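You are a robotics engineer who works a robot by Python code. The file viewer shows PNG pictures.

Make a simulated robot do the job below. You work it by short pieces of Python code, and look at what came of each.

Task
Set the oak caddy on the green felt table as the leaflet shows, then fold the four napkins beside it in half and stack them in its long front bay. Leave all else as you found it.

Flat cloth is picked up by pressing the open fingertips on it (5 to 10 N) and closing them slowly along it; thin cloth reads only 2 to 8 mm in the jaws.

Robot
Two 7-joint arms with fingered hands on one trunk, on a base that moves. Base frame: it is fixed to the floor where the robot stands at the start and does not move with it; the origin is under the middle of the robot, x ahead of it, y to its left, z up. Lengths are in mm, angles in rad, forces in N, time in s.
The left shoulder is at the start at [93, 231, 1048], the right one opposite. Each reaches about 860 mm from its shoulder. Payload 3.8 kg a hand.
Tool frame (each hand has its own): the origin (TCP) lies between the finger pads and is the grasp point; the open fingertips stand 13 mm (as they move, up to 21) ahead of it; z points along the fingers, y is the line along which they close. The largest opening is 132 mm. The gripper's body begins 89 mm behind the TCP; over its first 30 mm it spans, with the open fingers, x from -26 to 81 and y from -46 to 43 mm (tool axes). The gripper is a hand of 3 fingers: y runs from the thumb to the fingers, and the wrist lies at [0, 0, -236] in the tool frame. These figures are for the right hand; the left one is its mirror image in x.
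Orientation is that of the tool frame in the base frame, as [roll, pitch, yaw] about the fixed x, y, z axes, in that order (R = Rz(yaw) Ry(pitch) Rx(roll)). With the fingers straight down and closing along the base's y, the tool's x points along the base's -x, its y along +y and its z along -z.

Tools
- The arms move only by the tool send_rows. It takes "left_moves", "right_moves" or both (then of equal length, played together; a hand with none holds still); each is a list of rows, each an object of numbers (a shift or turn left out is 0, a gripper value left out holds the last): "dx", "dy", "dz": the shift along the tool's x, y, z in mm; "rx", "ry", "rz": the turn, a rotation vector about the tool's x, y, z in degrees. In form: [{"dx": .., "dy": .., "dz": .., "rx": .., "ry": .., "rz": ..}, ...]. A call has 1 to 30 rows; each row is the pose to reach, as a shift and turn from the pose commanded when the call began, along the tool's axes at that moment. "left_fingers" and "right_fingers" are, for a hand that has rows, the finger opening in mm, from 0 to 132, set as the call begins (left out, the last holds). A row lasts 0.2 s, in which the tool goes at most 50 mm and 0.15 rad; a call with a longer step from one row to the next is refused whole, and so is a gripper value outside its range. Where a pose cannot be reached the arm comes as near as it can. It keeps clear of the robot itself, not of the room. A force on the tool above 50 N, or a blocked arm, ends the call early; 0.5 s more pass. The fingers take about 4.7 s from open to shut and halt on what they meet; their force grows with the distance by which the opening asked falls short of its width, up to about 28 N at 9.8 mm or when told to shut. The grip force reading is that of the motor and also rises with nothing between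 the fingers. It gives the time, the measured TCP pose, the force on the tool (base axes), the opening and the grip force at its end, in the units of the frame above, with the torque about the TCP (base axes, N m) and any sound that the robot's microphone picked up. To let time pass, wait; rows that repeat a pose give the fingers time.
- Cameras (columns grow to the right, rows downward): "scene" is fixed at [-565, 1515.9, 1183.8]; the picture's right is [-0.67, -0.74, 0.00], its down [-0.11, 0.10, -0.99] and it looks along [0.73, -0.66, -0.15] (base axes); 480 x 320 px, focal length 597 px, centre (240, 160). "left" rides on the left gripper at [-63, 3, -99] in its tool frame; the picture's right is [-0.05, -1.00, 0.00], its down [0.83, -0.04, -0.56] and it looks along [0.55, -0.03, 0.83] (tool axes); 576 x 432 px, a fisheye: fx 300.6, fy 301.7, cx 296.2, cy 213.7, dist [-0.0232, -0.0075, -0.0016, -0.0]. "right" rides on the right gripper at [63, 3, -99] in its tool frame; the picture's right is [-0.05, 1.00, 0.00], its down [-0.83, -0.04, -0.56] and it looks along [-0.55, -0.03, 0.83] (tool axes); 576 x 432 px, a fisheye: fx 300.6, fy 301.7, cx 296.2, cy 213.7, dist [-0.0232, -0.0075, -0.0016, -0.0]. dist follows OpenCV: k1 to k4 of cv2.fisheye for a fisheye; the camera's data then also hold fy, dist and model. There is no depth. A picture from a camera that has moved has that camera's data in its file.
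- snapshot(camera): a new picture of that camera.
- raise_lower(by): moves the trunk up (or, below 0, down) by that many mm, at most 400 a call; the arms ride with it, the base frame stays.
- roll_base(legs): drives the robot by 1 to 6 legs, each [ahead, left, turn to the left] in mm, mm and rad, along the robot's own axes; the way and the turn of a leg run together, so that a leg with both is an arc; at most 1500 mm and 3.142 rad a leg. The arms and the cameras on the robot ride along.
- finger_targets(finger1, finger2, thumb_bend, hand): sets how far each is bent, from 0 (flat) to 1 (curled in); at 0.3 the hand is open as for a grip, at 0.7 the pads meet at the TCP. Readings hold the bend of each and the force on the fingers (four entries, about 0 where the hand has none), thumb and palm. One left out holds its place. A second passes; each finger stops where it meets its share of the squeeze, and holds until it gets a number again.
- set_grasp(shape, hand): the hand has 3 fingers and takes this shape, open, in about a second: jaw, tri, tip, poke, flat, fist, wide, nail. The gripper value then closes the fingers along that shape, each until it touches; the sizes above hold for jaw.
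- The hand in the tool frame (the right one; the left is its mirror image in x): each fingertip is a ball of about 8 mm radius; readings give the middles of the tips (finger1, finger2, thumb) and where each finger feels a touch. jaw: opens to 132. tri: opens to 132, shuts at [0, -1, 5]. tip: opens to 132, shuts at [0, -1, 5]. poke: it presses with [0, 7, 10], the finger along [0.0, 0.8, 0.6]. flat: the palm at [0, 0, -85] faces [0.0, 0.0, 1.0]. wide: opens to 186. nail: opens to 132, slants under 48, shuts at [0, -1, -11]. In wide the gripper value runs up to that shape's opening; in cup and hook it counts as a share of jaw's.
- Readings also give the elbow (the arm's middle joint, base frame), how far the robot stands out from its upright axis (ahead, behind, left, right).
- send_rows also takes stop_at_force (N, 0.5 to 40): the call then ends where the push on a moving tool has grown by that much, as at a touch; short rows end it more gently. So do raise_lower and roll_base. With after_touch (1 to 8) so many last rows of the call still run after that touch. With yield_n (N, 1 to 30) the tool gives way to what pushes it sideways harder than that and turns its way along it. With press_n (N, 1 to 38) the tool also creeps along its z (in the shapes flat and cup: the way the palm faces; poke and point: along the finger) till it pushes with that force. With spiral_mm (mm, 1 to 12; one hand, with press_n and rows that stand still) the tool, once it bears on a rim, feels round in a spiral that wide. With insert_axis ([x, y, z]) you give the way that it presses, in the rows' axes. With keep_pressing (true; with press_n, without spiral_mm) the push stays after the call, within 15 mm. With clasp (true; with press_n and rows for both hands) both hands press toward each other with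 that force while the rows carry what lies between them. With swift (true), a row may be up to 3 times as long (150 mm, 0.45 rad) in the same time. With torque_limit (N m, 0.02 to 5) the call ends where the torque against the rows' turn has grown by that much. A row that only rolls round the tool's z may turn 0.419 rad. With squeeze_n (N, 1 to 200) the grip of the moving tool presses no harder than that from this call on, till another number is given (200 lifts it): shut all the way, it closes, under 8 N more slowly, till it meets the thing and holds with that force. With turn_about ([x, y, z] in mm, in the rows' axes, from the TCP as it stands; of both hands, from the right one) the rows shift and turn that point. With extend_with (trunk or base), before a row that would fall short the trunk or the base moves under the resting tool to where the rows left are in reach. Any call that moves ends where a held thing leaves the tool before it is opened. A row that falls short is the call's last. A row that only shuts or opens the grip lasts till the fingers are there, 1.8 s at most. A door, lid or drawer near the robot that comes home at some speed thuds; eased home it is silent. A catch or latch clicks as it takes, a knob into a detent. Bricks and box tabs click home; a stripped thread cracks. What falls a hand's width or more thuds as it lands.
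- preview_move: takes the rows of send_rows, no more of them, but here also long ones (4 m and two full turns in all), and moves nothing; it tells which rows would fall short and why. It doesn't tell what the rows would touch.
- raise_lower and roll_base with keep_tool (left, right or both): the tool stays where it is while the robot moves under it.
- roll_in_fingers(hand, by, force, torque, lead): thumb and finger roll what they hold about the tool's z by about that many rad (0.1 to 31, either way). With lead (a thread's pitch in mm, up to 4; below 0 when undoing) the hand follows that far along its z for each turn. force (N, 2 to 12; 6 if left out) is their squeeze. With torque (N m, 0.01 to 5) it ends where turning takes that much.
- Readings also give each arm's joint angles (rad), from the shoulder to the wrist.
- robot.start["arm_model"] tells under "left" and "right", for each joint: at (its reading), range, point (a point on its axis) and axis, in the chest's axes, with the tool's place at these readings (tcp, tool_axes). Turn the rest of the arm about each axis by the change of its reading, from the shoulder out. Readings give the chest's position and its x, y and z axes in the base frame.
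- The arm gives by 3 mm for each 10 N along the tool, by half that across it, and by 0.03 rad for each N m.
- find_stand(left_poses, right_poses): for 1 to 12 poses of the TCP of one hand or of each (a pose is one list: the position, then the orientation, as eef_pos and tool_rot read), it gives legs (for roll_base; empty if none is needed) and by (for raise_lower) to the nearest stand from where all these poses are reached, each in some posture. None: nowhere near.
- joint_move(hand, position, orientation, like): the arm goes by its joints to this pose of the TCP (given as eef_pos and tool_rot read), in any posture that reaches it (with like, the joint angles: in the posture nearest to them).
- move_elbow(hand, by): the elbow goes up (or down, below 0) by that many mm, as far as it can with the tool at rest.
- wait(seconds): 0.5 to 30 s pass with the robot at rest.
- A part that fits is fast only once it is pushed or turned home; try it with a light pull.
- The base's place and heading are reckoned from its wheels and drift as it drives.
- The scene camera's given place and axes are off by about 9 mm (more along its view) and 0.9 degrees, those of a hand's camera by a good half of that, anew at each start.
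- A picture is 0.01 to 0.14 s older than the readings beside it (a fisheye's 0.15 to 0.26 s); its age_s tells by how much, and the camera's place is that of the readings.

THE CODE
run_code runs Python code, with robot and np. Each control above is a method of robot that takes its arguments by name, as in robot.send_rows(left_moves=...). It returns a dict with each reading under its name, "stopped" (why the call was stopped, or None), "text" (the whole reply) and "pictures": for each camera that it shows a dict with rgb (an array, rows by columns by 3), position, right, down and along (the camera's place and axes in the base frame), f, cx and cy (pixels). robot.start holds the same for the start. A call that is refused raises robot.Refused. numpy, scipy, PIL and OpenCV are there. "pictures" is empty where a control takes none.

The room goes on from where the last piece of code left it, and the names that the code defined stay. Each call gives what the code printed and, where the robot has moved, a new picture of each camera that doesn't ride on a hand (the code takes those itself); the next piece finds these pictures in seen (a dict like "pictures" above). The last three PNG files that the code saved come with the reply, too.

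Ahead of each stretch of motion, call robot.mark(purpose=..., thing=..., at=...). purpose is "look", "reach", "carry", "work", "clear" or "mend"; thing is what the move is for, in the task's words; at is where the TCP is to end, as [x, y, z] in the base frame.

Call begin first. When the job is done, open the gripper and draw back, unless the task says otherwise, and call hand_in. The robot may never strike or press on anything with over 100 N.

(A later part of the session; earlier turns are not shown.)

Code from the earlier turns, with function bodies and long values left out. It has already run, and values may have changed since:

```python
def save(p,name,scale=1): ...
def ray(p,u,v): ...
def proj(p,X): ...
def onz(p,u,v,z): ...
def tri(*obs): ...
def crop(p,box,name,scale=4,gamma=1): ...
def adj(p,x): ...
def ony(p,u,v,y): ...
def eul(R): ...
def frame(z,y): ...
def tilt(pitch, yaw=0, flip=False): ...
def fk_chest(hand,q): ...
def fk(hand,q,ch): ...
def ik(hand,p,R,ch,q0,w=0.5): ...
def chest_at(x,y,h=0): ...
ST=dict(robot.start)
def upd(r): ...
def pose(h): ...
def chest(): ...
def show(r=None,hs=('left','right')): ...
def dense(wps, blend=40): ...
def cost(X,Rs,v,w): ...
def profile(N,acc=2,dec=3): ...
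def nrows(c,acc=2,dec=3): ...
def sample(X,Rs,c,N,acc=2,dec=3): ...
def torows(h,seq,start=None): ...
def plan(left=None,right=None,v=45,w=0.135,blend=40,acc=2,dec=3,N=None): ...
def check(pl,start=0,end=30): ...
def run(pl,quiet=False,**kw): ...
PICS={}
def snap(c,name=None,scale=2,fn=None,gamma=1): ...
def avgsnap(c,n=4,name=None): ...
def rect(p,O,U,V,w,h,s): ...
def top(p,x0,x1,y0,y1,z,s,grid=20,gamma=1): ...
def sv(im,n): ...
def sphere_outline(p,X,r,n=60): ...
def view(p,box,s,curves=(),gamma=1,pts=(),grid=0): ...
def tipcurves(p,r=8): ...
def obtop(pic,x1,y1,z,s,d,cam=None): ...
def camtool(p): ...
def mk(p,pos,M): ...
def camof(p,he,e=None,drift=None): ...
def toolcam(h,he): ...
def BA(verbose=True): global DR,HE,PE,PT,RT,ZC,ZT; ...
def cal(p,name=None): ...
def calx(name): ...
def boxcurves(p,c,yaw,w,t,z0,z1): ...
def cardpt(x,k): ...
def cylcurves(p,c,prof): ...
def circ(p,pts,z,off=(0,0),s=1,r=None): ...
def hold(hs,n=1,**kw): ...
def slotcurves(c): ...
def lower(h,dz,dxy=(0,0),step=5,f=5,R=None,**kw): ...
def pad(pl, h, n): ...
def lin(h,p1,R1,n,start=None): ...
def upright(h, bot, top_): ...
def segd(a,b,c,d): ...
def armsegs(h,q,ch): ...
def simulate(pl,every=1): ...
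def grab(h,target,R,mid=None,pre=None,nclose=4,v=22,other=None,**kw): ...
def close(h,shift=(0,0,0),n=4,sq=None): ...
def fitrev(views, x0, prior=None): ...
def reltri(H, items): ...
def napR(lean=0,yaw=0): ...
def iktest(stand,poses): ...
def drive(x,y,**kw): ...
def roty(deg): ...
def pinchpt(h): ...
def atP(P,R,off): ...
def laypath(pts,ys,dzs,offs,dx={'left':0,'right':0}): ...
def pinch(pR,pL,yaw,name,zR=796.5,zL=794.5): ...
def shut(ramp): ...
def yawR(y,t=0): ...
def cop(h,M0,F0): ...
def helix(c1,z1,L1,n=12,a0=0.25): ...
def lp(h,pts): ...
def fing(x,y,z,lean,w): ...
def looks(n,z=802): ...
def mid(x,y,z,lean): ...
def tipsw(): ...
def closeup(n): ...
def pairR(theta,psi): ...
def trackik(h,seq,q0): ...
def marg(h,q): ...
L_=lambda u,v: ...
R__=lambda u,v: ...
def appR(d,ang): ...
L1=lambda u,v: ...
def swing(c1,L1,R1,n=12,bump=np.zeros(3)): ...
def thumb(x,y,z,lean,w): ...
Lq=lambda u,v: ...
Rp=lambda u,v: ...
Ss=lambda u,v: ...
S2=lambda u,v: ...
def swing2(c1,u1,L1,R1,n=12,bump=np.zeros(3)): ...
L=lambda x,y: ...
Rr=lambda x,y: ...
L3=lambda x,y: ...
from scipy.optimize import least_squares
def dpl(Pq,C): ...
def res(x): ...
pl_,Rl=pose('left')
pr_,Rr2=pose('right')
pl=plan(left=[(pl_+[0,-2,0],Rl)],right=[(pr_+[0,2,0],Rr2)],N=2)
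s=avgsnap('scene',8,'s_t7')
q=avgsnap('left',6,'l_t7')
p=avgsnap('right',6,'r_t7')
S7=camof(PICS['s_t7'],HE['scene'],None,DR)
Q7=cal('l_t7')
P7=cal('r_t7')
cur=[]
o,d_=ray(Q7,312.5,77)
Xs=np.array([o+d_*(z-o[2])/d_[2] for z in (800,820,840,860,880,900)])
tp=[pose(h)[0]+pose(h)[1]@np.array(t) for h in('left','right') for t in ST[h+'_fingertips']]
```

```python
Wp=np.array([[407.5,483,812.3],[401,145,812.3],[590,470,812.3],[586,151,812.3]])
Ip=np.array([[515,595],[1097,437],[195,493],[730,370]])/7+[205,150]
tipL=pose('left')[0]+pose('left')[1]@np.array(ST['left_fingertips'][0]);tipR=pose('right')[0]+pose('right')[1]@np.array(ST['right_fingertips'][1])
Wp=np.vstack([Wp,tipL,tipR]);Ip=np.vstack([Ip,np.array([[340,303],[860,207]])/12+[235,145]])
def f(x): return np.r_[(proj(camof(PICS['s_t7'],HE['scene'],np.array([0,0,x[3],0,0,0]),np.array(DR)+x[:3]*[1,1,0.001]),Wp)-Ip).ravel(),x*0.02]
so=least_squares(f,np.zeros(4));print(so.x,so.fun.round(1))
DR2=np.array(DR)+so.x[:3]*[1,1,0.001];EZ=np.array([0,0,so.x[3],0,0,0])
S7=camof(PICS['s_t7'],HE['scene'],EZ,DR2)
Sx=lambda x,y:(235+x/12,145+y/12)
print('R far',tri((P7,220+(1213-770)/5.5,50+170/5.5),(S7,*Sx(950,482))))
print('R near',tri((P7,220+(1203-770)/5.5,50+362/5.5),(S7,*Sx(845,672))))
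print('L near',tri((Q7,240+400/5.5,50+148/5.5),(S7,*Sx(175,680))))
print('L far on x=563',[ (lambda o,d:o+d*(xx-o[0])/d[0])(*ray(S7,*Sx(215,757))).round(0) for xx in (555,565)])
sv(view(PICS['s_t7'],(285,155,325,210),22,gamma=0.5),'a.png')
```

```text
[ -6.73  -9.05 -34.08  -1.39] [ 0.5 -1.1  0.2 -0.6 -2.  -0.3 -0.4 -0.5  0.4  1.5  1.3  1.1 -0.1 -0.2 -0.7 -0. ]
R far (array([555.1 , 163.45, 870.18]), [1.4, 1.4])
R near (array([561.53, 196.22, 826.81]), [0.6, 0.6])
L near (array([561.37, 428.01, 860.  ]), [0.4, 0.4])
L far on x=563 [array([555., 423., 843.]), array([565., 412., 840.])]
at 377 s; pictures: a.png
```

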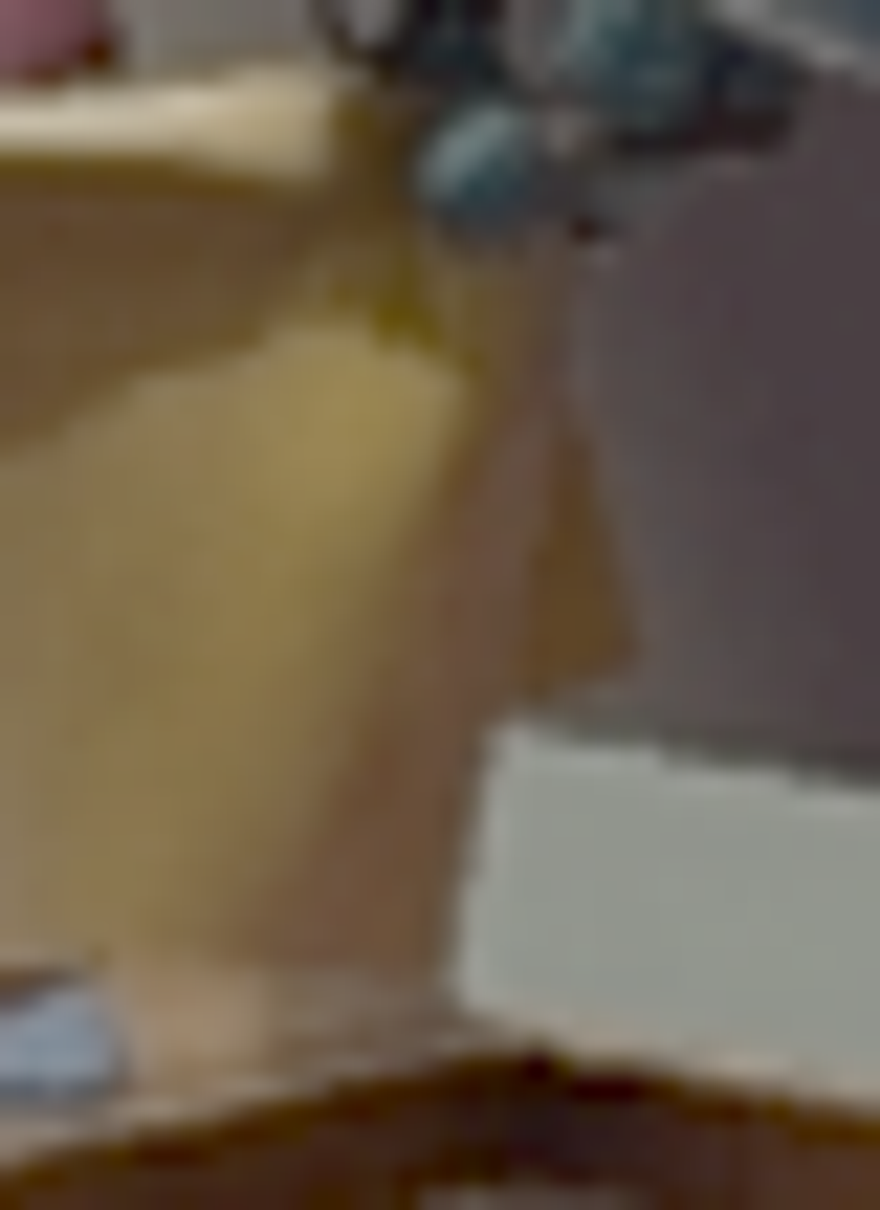

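```python
offs={h:np.array([0,pinchpt(h)[1],4.0]) for h in('left','right')}
P={h:pose(h)[0]+pose(h)[1]@offs[h] for h in offs}
L0=np.linalg.norm(P['left']-P['right']);bx,by,bh=ST['robot x, y, heading'];print(L0,offs)
def mkswing(theta,psi,top_):
    R1=pairR(-theta,-psi);u1=-R1[:,0];c1=np.array(top_)-u1*(L0-1)/2
    W=swing2(c1,u1,L0-1,R1,bump=np.array([10,0,10.]))
    return plan(left=W['left'],right=W['right'],v=22,w=0.1,blend=8),R1
pl,R1=mkswing(64,46,[bx+650,by+77,1100]);simulate(pl,4);check(pl)
```

```text
184.1265146133406 {'left': array([ 0.  , -0.28,  4.  ]), 'right': array([0.  , 1.02, 4.  ])}
0 gap 183  l [550. 384. 949.] e0 elb[ 383.  638. 1138.] q[ 2.3  1.  -1.3  1.6 -1.4  1.7  1.1] r [550. 200. 945.] e0 elb[ 374.  -61. 1143.] q[ 2.3  1.  -1.4  1.6  1.8 -1.6 -2. ]
4 gap 183  l [ 586.  391. 1006.] e0 elb[ 385.  581. 1175.] q[ 2.5  0.8 -1.4  1.4 -1.5  1.9  0.9] r [566. 220. 944.] e0 elb[ 359. -101. 1125.] q[ 2.2  1.1 -1.3  1.7  1.8 -1.3 -1.8]
8 gap 183  l [ 617.  388. 1057.] e0 elb[ 377.  529. 1201.] q[ 2.6  0.7 -1.6  1.3 -1.7  1.9  0.6] r [577. 253. 940.] e0 elb[ 346. -129. 1101.] q[ 2.1  1.2 -1.3  1.9  1.6 -1.  -1.4]
12 gap 183  l [ 637.  376. 1092.] e0 elb[ 367.  499. 1215.] q[ 2.7  0.6 -1.7  1.3 -1.9  1.9  0.3] r [584. 295. 937.] e0 elb[ 352. -132. 1055.] q[ 1.9  1.2 -1.2  2.1  1.  -0.8 -0.8]
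15 gap 183  l [ 643.  370. 1102.] e0 elb[ 364.  493. 1219.] q[ 2.7  0.6 -1.7  1.3 -2.   1.9  0.3] r [586. 313. 937.] e0 elb[ 359. -124. 1023.] q[ 1.8  1.1 -1.1  2.1  0.7 -0.8 -0.6]
rows 16 preview: every row is in reach
left fingertips at the last pose, as now bent (base frame): [[647.0, 380.0, 1110.0], [640.0, 374.0, 1088.0], [650.0, 368.0, 1100.0]]
right fingertips at the last pose, as now bent (base frame): [[580.0, 317.0, 924.0], [587.0, 323.0, 946.0], [590.0, 310.0, 936.0]]
at 377 s; pictures: scene
```

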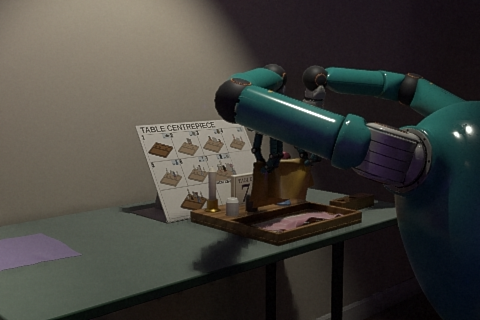

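```python
robot.mark(purpose='mend',thing='tan napkin',at=[490,313,960])
drive(-99,297)
P={h:pose(h)[0]+pose(h)[1]@offs[h] for h in offs};bx,by,bh=ST['robot x, y, heading']
pl,R1=mkswing(64,46,[bx+645,by+77,1128]);simulate(pl,5);r=check(pl)
if 'every row is in reach' in r['text']:
    run(pl);tipsw()
s=avgsnap('scene',8,'s_t8');q=avgsnap('left',6,'l_t8');p=avgsnap('right',6,'r_t8')
sv(view(s,(205,70,385,260),6,gamma=0.6),'a.png');sv(np.hstack([view(q,(0,0,576,432),1.5,gamma=0.6),view(p,(0,0,576,432),1.5,gamma=0.6)]),'b.png')
```

```text
t 378.7 stopped: None
  left [450.9 383.1 944.4] [-3.037, 0.002, -1.567] F [-0.6, -1.7, -0.2] M [0.07, -0.11, 0.01] w 0.0 gf 21.7 q [ 2.3   0.97 -1.33  1.61 -1.37  1.65  1.17]
  right [452.9 199.2 945. ] [-3.039, -0.003, -1.573] F [-0.5, 1.2, 0.5] M [0.04, -0.06, 0.02] w 5.3 gf 22.0 q [ 2.33  0.99 -1.4   1.6   1.8  -1.62 -2.01]
  | robot x, y, heading: [-100.6, 298.7, -0.006]
  | chest position: [-48.6, 296.8, 1028.6]
0 gap 183  l [454. 384. 950.] e0 elb[ 288.  638. 1139.] q[ 2.3  1.  -1.3  1.6 -1.4  1.7  1.1] r [454. 201. 946.] e0 elb[ 277.  -60. 1143.] q[ 2.3  1.  -1.4  1.6  1.8 -1.6 -2. ]
5 gap 183  l [ 497.  393. 1031.] e0 elb[ 285.  567. 1188.] q[ 2.5  0.8 -1.5  1.3 -1.6  1.9  0.8] r [471. 229. 954.] e0 elb[ 258. -108. 1124.] q[ 2.2  1.1 -1.3  1.8  1.7 -1.2 -1.7]
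10 gap 183  l [ 528.  385. 1098.] e0 elb[ 270.  513. 1218.] q[ 2.7  0.6 -1.6  1.2 -1.8  1.9  0.4] r [481. 276. 959.] e0 elb[ 248. -133. 1096.] q[ 2.1  1.2 -1.3  2.   1.4 -0.9 -1.2]
15 gap 183  l [ 542.  373. 1130.] e0 elb[ 260.  496. 1231.] q[ 2.7  0.6 -1.7  1.3 -2.   1.9  0.2] r [485. 317. 965.] e0 elb[ 263. -121. 1045.] q[ 1.9  1.1 -1.1  2.1  0.8 -0.8 -0.6]
rows 16 preview: every row is in reach
left fingertips at the last pose, as now bent (base frame): [[546.0, 384.0, 1138.0], [539.0, 379.0, 1115.0], [550.0, 372.0, 1127.0]]
right fingertips at the last pose, as now bent (base frame): [[479.0, 320.0, 952.0], [486.0, 327.0, 974.0], [489.0, 314.0, 964.0]]
t 383.4 stopped: None
  left [ 542.   373.8 1129.5] [-3.14, 1.113, -2.372] F [-1.2, -0.5, -2.0] M [-0.08, 0.02, -0.07] w 0.0 gf 21.8 q [ 2.77  0.56 -1.8   1.3  -1.88  1.85  0.25]
  right [484.3 316.6 966.5] [-3.136, 1.119, -2.367] F [0.3, 1.0, 2.7] M [-0.02, -0.06, -0.07] w 5.5 gf 22.3 q [ 1.94  1.13 -1.17  2.13  0.8  -0.81 -0.55]
  | left joints allow a turn about the tool's z of: [3.142, -2.793]
  | right joints allow a turn about the tool's z of: [5.061, -4.014]
  | robot x, y, heading: [-100.9, 298.7, -0.006]
  | chest position: [-48.3, 296.9, 1027.8]
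left [[545.6, 384.4, 1138.1], [538.8, 379.1, 1115.8], [549.4, 372.6, 1126.8]] [0.0, 0.0, 0.0, 0.0, 0.0, 0.0]
right [[478.6, 321.3, 954.7], [486.5, 327.1, 976.0], [488.7, 314.2, 966.4]] [0.0, 0.0, 0.1, 0.0, 0.0, 0.0]
at 389 s; pictures: scene, a.png, b.png
```

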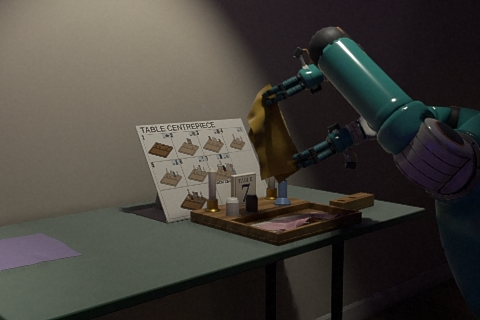

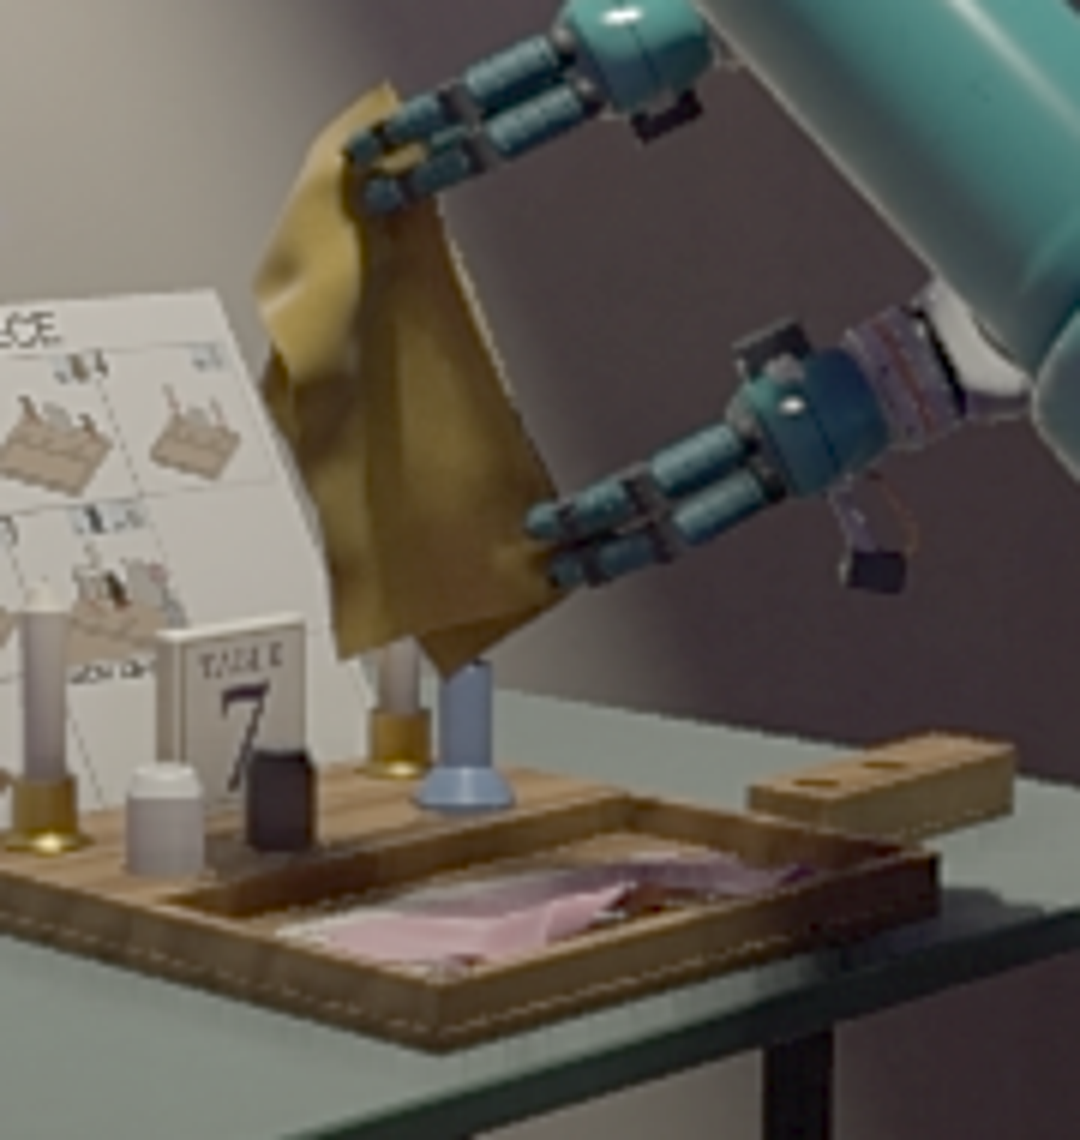

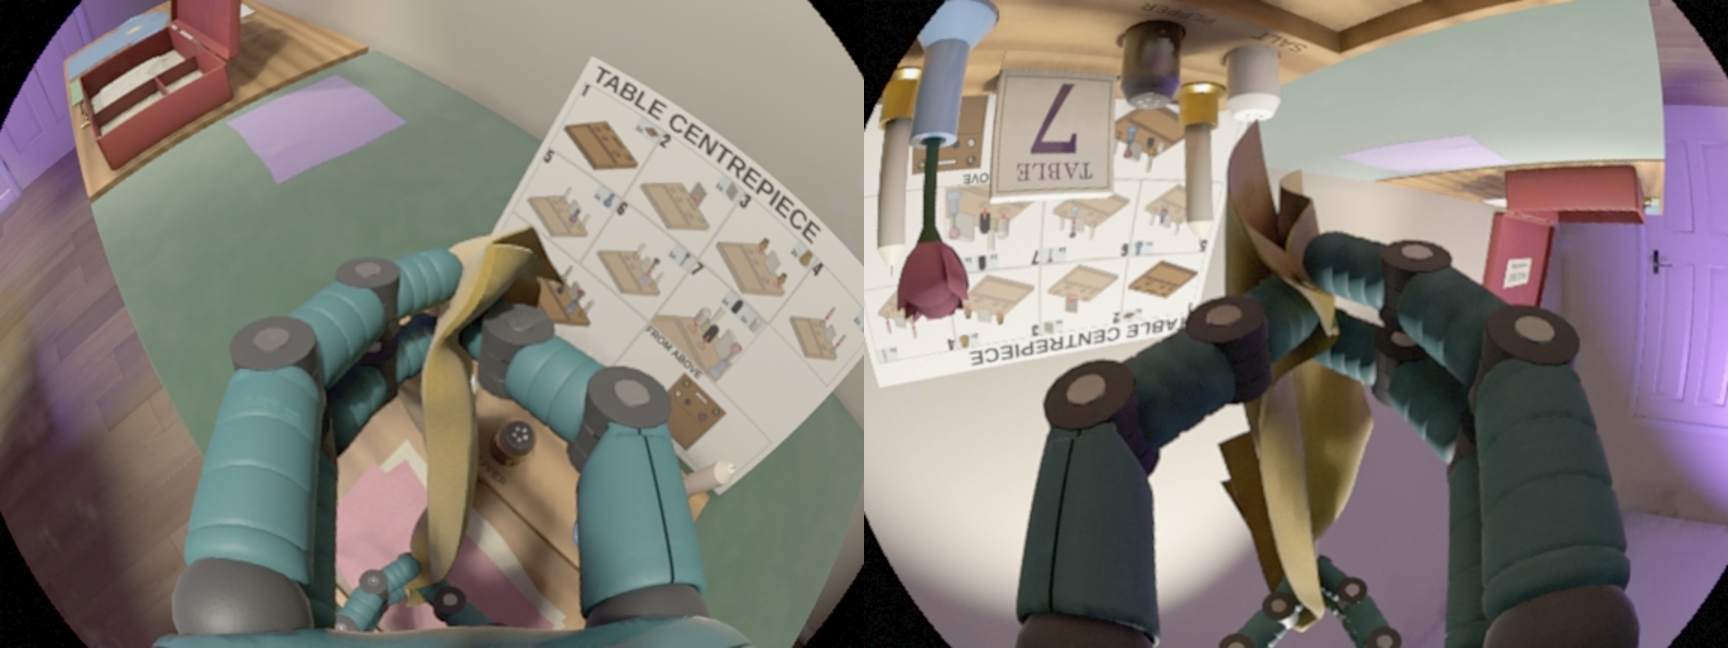

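```python
p0,R0=pose('right')
tgt=p0+R0@np.array([0,0,-45.])
robot.mark(purpose='mend',thing='tan napkin',at=tgt.round().tolist())
rows=[dict(dz=0.)]*3+[dict(dz=float(-45*(0.5-0.5*np.cos(np.pi*i/9)))) for i in range(1,10)]
r=upd(robot.send_rows(right_moves=rows,right_fingers=62));show(r)
s=avgsnap('scene',10,'s_t9');q=avgsnap('left',10,'l_t9');p=avgsnap('right',12,'r_t9')
sv(view(s,(235,75,325,195),10,gamma=0.55),'a.png');sv(np.hstack([view(q,(230,200,370,432),5,gamma=0.7),view(p,(200,50,400,428),1160/378,gamma=0.55)[:1160]]),'b.png')
sv(view(p,(220,50,380,210),8,gamma=0.55),'c.png')
```

```text
t 392.6 stopped: None
  left [ 542.1  373.5 1129.7] [-3.138, 1.112, -2.37] F [-0.5, 0.2, 0.6] M [-0.09, 0.03, -0.08] w 0.0 gf 22.0 q [ 2.77  0.56 -1.8   1.3  -1.88  1.85  0.25]
  right [455.9 288.3 984.5] [-3.131, 1.115, -2.364] F [-0.1, 0.2, 0.0] M [0.0, -0.01, -0.03] w 62.0 gf 0.1 q [ 1.94  1.25 -1.13  2.25  0.87 -0.83 -0.55]
  | right joints allow a turn about the tool's z of: [5.061, -3.665]
  | robot x, y, heading: [-100.9, 298.7, -0.006]
  | chest position: [-48.2, 296.8, 1027.8]
at 393 s; pictures: scene, a.png, b.png, c.png
```

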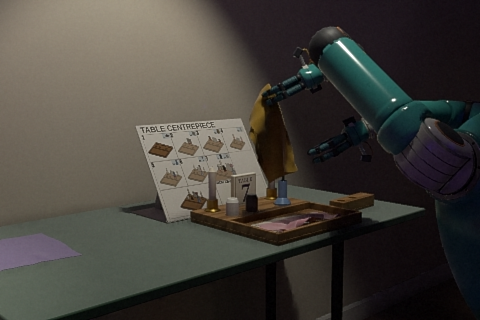

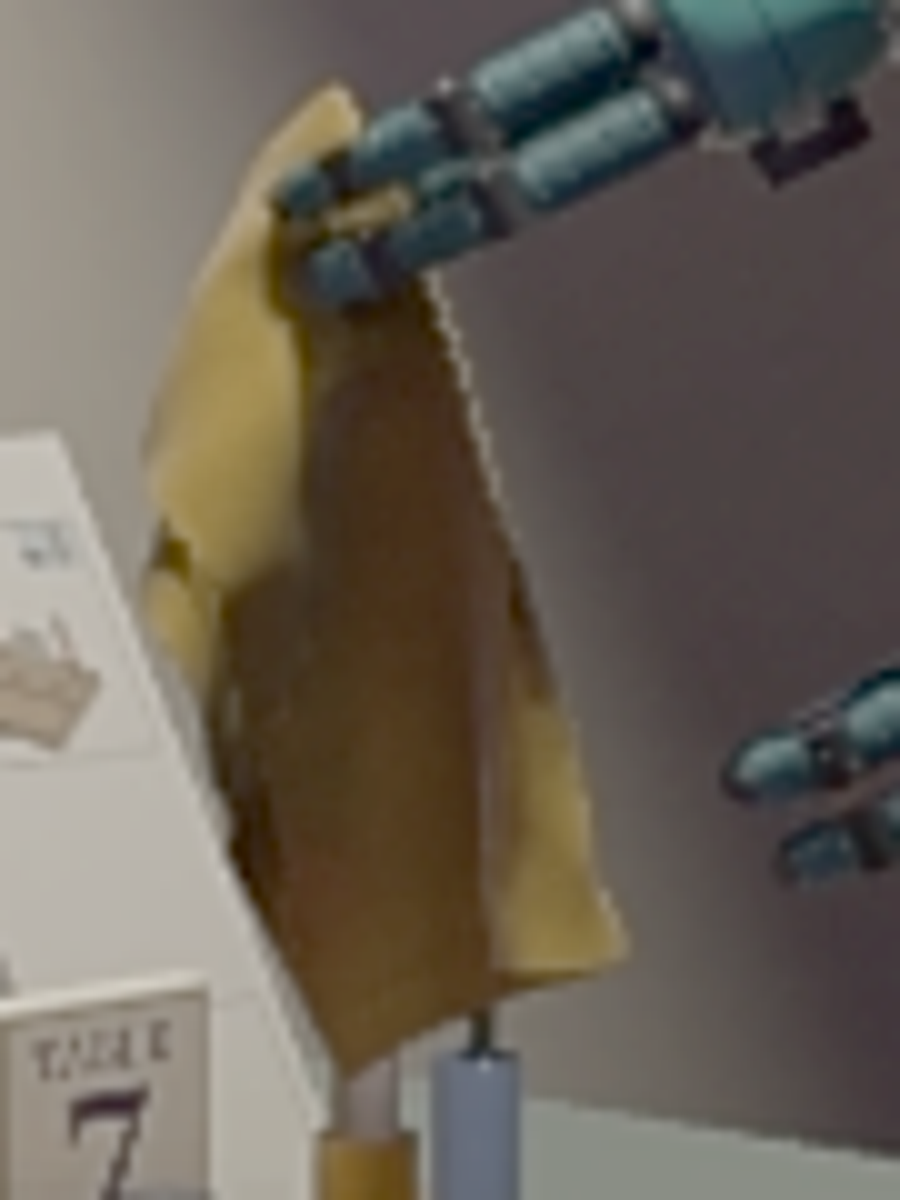

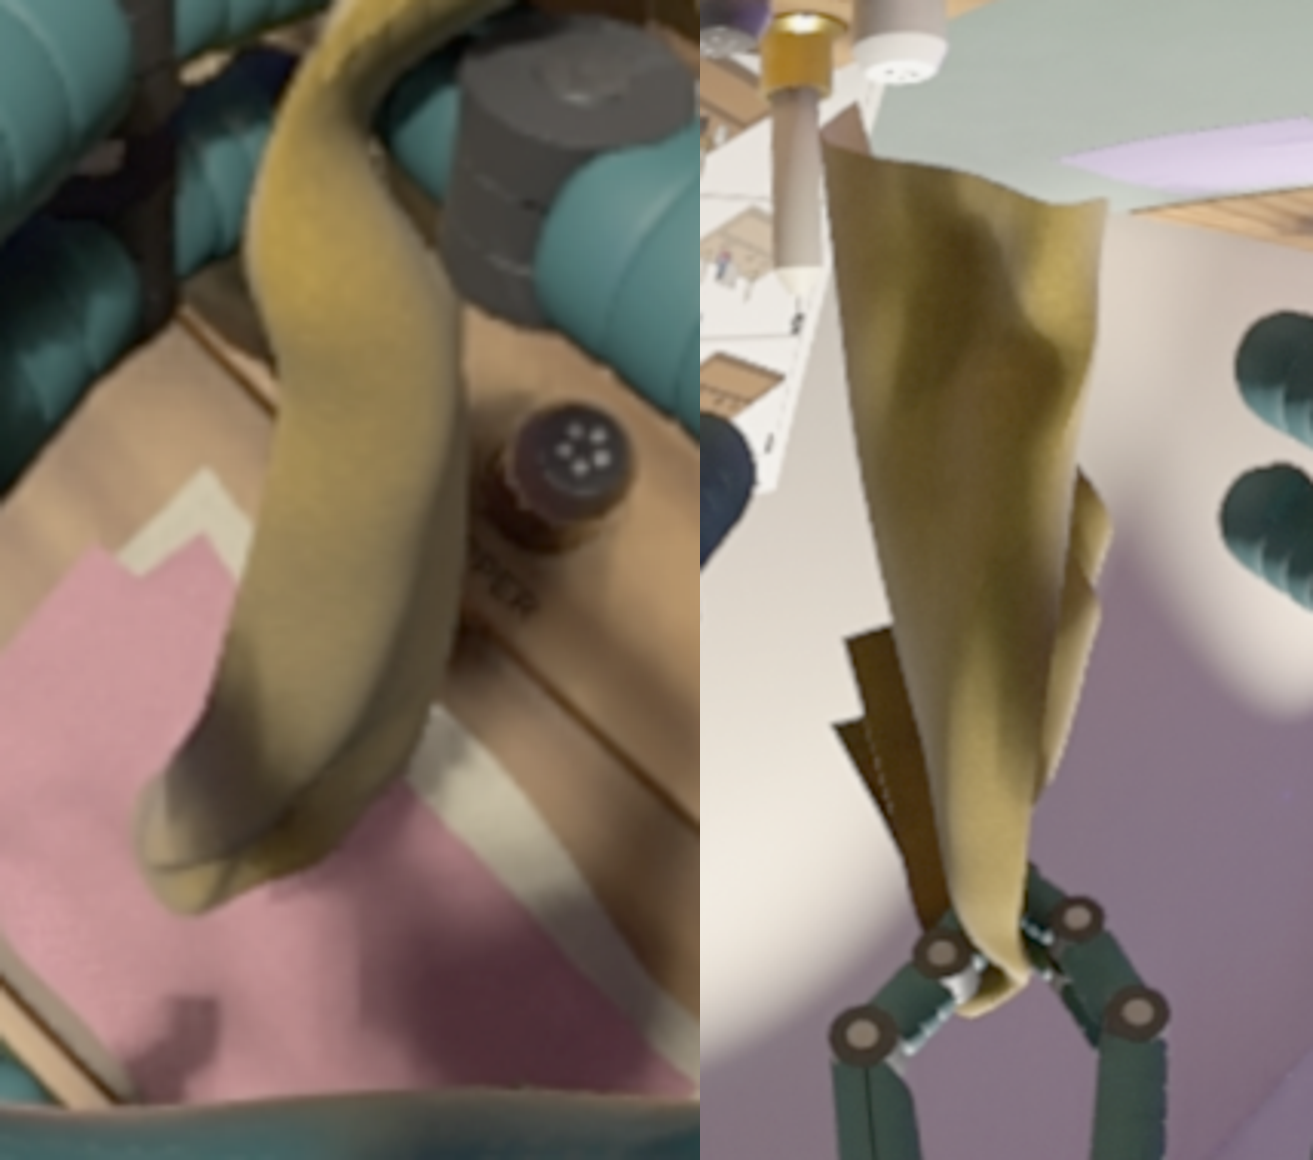

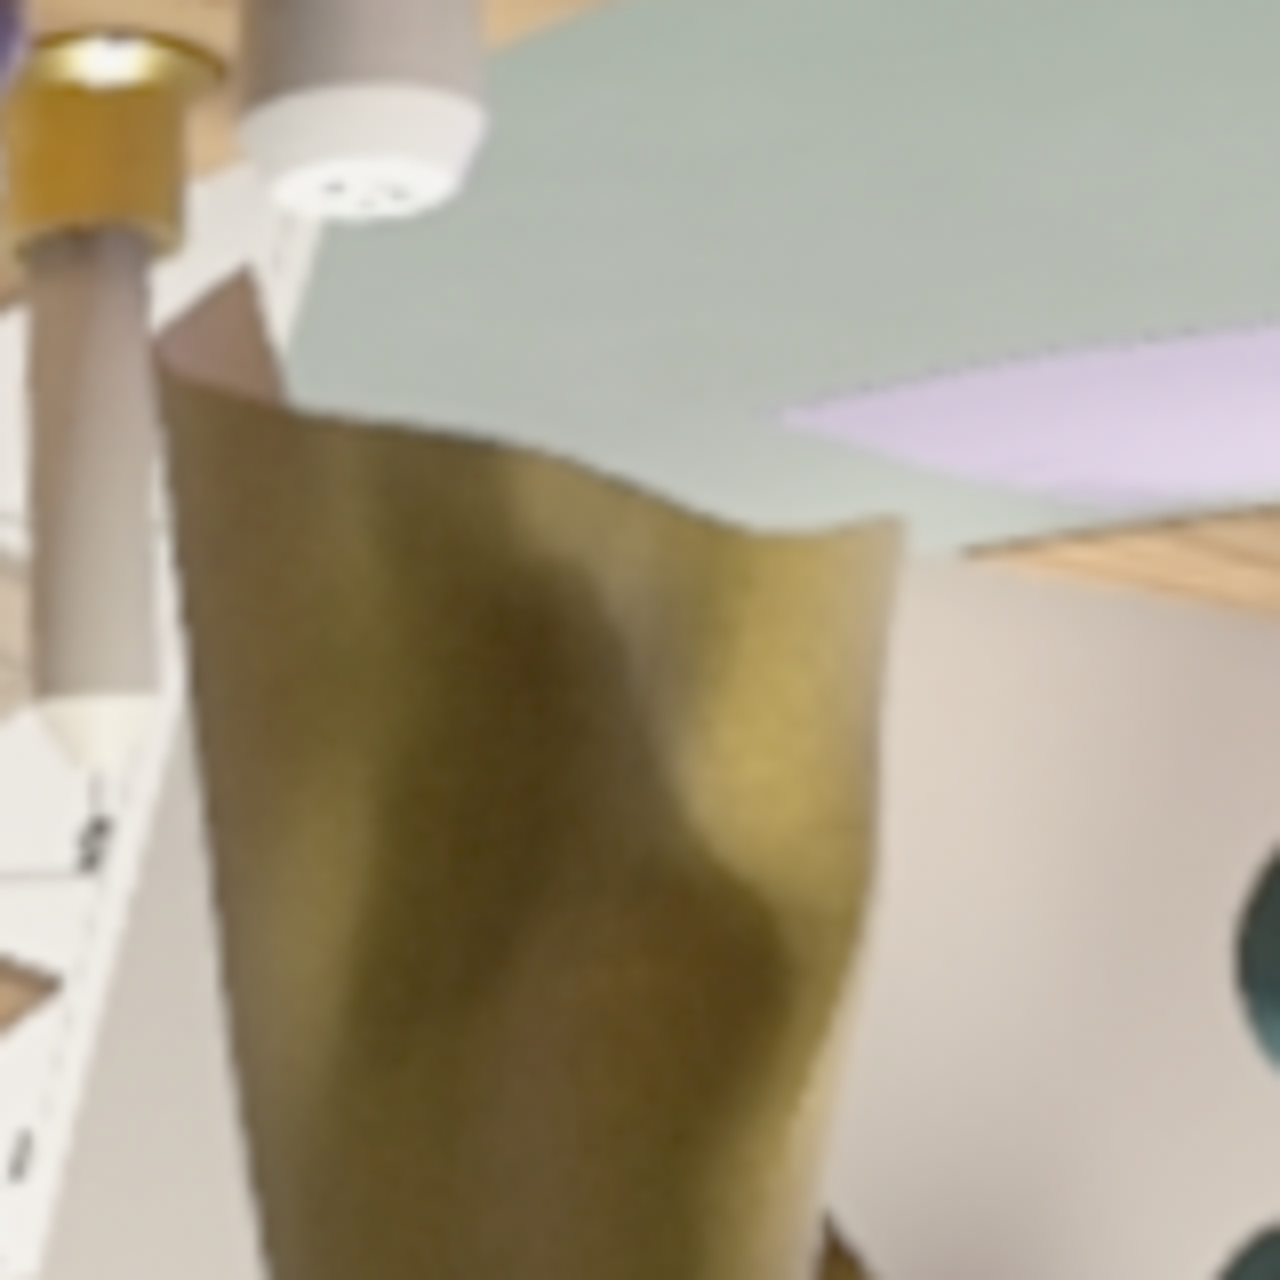

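```python
S9=camof(PICS['s_t9'],HE['scene'],EZ,DR2);Q9=cal('l_t9');P9=cal('r_t9')
Sx=lambda x,y:(235+x/10,75+y/10);Lx=lambda x,y:(230+x/5,200+y/5);Rx=lambda x,y:(220+x/8,50+y/8)
tp=np.array([pose(h)[0]+pose(h)[1]@np.array(t) for h in('left','right') for t in ST[h+'_fingertips']])
print(((proj(S9,tp)-[235,75])*10).round(0).tolist())
for xy in [(740,530),(780,535),(830,528),(902,517)]:
    print(xy,'L',tri((P9,*Rx(*xy)),(Q9,*Lx(190,912))),'S',tri((P9,*Rx(*xy)),(S9,*Sx(628,962))))
print('far corner',tri((P9,*Rx(248,262)),(S9,*Sx(345,1072))))
print('LS nose',tri((Q9,*Lx(190,912)),(S9,*Sx(628,962))))
cur=[];cur2=[]
for i,xy in enumerate([(248,262),(155,345),(300,408),(520,443),(760,533),(902,517)]):
    o,d_=ray(P9,*Rx(*xy));X=o+np.outer(np.linspace(140,320,40),d_);cur.append((proj(S9,X),i%4));cur2.append((proj(Q9,X),i%4))
sv(view(PICS['s_t9'],(245,150,315,195),16,gamma=0.5,curves=cur),'a.png')
sv(view(PICS['l_t9'],(230,280,370,410),8,gamma=0.7,curves=cur2),'b.png')
```

```text
[[307.0, 205.0], [341.0, 289.0], [327.0, 246.0], [819.0, 857.0], [779.0, 773.0], [771.0, 774.0]]
(740, 530) L (array([478.37, 329.45, 942.24]), [5.2, 5.2]) S (array([482.79, 326.87, 940.27]), [1.5, 1.5])
(780, 535) L (array([477.48, 330.43, 942.57]), [3.9, 3.9]) S (array([481.06, 328.92, 940.68]), [1.5, 1.5])
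(830, 528) L (array([476.27, 331.61, 942.1 ]), [2.2, 2.2]) S (array([478.85, 331.41, 940.72]), [1.0, 1.0])
(902, 517) L (array([474.45, 333.23, 941.35]), [0.2, 0.2]) S (array([475.65, 334.98, 940.73]), [0.2, 0.2])
far corner (array([567.43, 344.49, 899.43]), [1.4, 1.4])
LS nose (array([475.29, 333.78, 940.43]), [1.0, 1.0])
at 393 s; pictures: a.png, b.png
```

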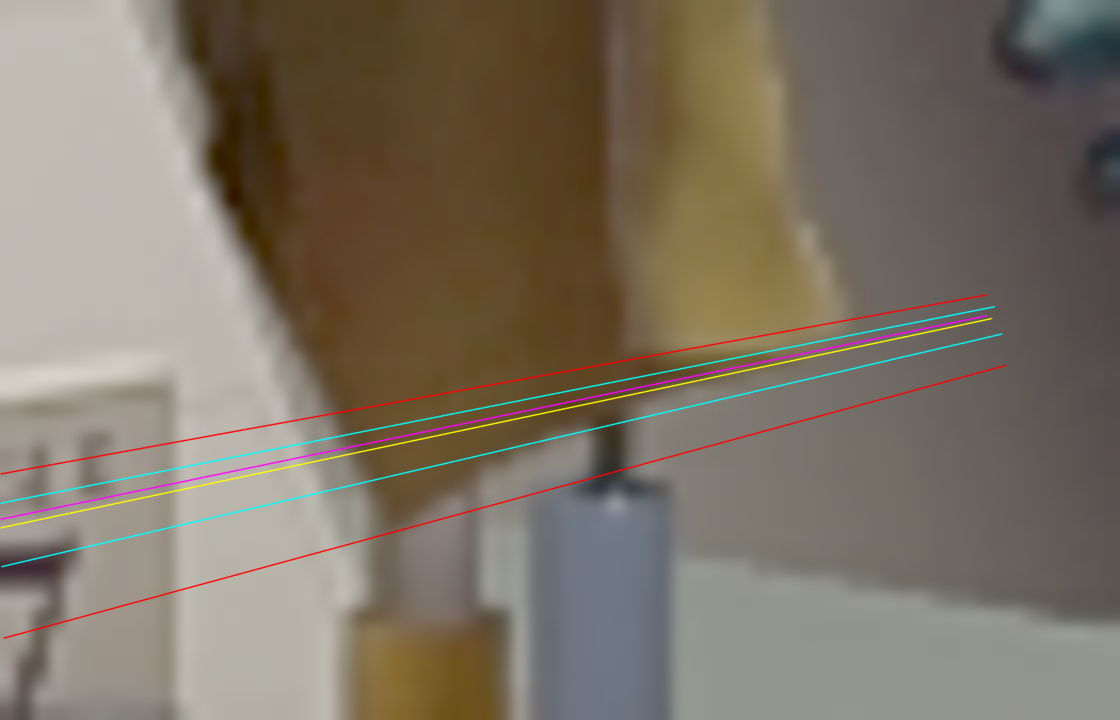

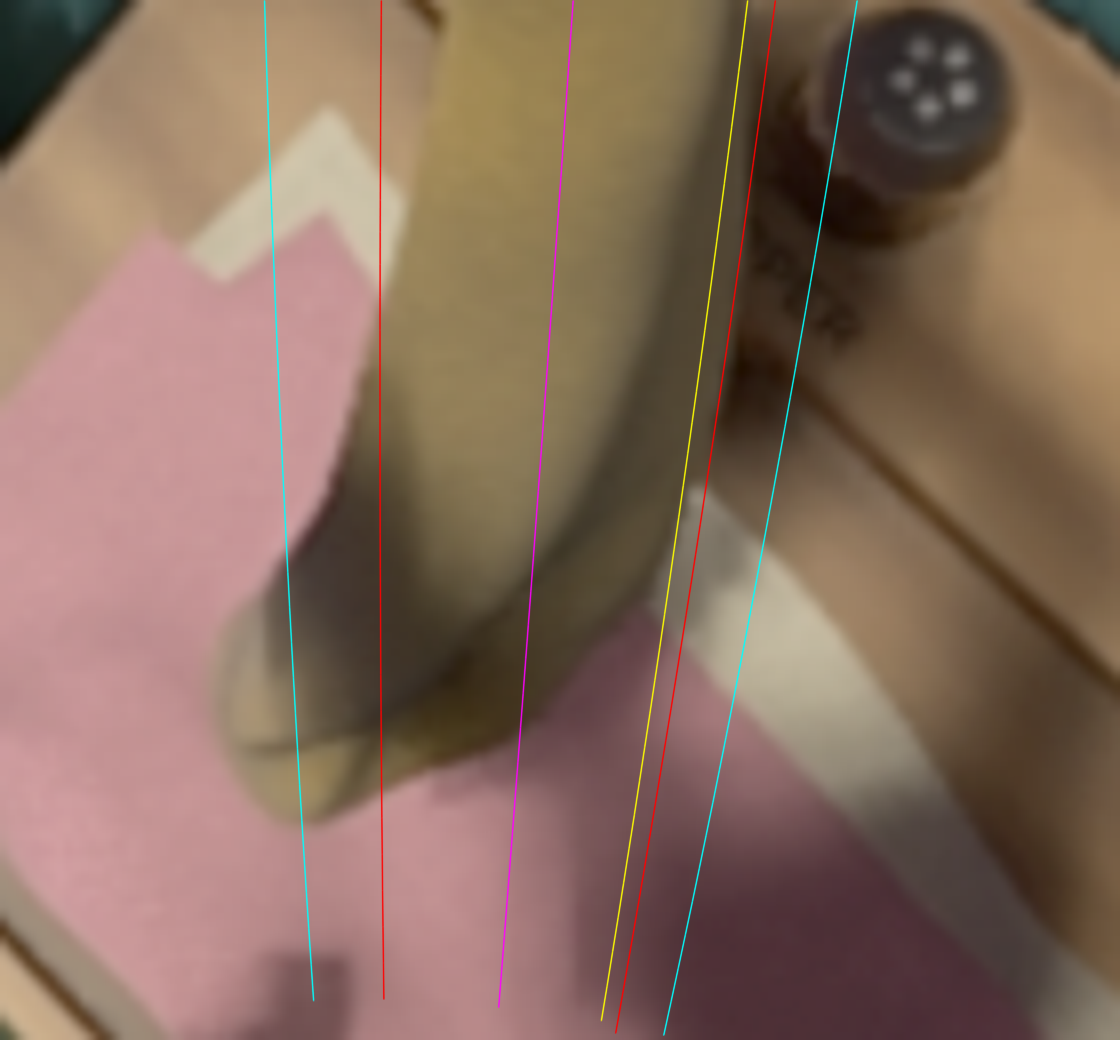

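```python
for xy in [(215,690),(250,610),(330,490),(370,370),(520,740),(650,600)]:
    print(xy,[onz(Q9,230+xy[0]/8,280+xy[1]/8,z).round(0).tolist() for z in (930,950,970)])
nose=np.array([475,333.5,941.]);PL=pose('left')[0]+pose('left')[1]@offs['left']
d=nose-PL;d/=np.linalg.norm(d);print(d,np.linalg.norm(nose-PL))
R1=appR(d,-2);T=nose-32*d+np.array([18,6,-6.]);pre=T-R1[:,2]*54
print(R1.round(2),T,pre)
pl=plan(right=[(pre,R1)],v=14,w=0.08);simulate(pl,4);check(pl)
```

```text
(215, 690) [[478.0, 353.0, 930.0], [478.0, 352.0, 950.0], [479.0, 350.0, 970.0]]
(250, 610) [[488.0, 358.0, 930.0], [488.0, 356.0, 950.0], [488.0, 354.0, 970.0]]
(330, 490) [[506.0, 362.0, 930.0], [505.0, 360.0, 950.0], [504.0, 358.0, 970.0]]
(370, 370) [[521.0, 370.0, 930.0], [519.0, 368.0, 950.0], [517.0, 365.0, 970.0]]
(520, 740) [[501.0, 322.0, 930.0], [500.0, 323.0, 950.0], [499.0, 324.0, 970.0]]
(650, 600) [[525.0, 324.0, 930.0], [523.0, 324.0, 950.0], [521.0, 325.0, 970.0]]
[-0.34 -0.21 -0.92] 203.99308123123413
[[-0.34 -0.04  0.94]
 [-0.21  0.98 -0.03]
 [-0.92 -0.21 -0.34]] [503.96 346.13 964.32] [453.28 347.9  982.87]
0 gap 184  r [456. 290. 984.] e0 elb[ 243. -146. 1068.] q[ 1.9  1.2 -1.1  2.3  0.8 -0.9 -0.5]
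4 gap 181  r [455. 313. 984.] e0 elb[ 290.  -71. 1066.] q[ 2.   1.  -1.2  2.3  0.6 -1.4 -0.2]
8 gap 184  r [454. 338. 983.] e0 elb[ 317.   32. 1072.] q[ 2.2  0.7 -1.3  2.1  0.5 -1.8 -0.1]
11 gap 187  r [453. 348. 983.] e0 elb[ 319.   70. 1073.] q[ 2.2  0.5 -1.3  2.   0.5 -2.  -0. ]
rows 12 preview: every row is in reach
right fingertips at the last pose, as now bent (base frame): [[452.0, 384.0, 962.0], [461.0, 389.0, 984.0], [459.0, 309.0, 989.0]]
at 393 s; pictures: scene
```

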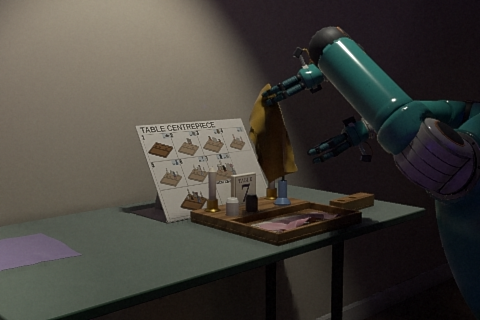

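```python
robot.mark(purpose='mend',thing='tan napkin',at=T.round().tolist())
run(pl)
s=avgsnap('scene',10,'s_t10');q=avgsnap('left',10,'l_t10');p=avgsnap('right',12,'r_t10')
sv(view(p,(220,50,400,230),7,gamma=0.55),'a.png');sv(view(p,(150,50,450,400),3.5,gamma=0.55),'b.png')
sv(view(q,(180,250,400,432),5,gamma=0.7),'c.png')
```

```text
t 395.3 stopped: None
  right [453.1 347.6 982.5] [-2.6, 1.158, -2.595] F [-0.1, 0.1, 0.1] M [0.0, 0.0, -0.03] w 62.0 gf 0.0 q [ 2.24  0.56 -1.38  2.04  0.56 -1.93  0.03]
  | right joints allow a turn about the tool's z of: [3.142, -3.491]
  | robot x, y, heading: [-100.9, 298.7, -0.006]
  | chest position: [-48.2, 296.9, 1027.7]
at 395 s; pictures: scene, a.png, b.png, c.png
```

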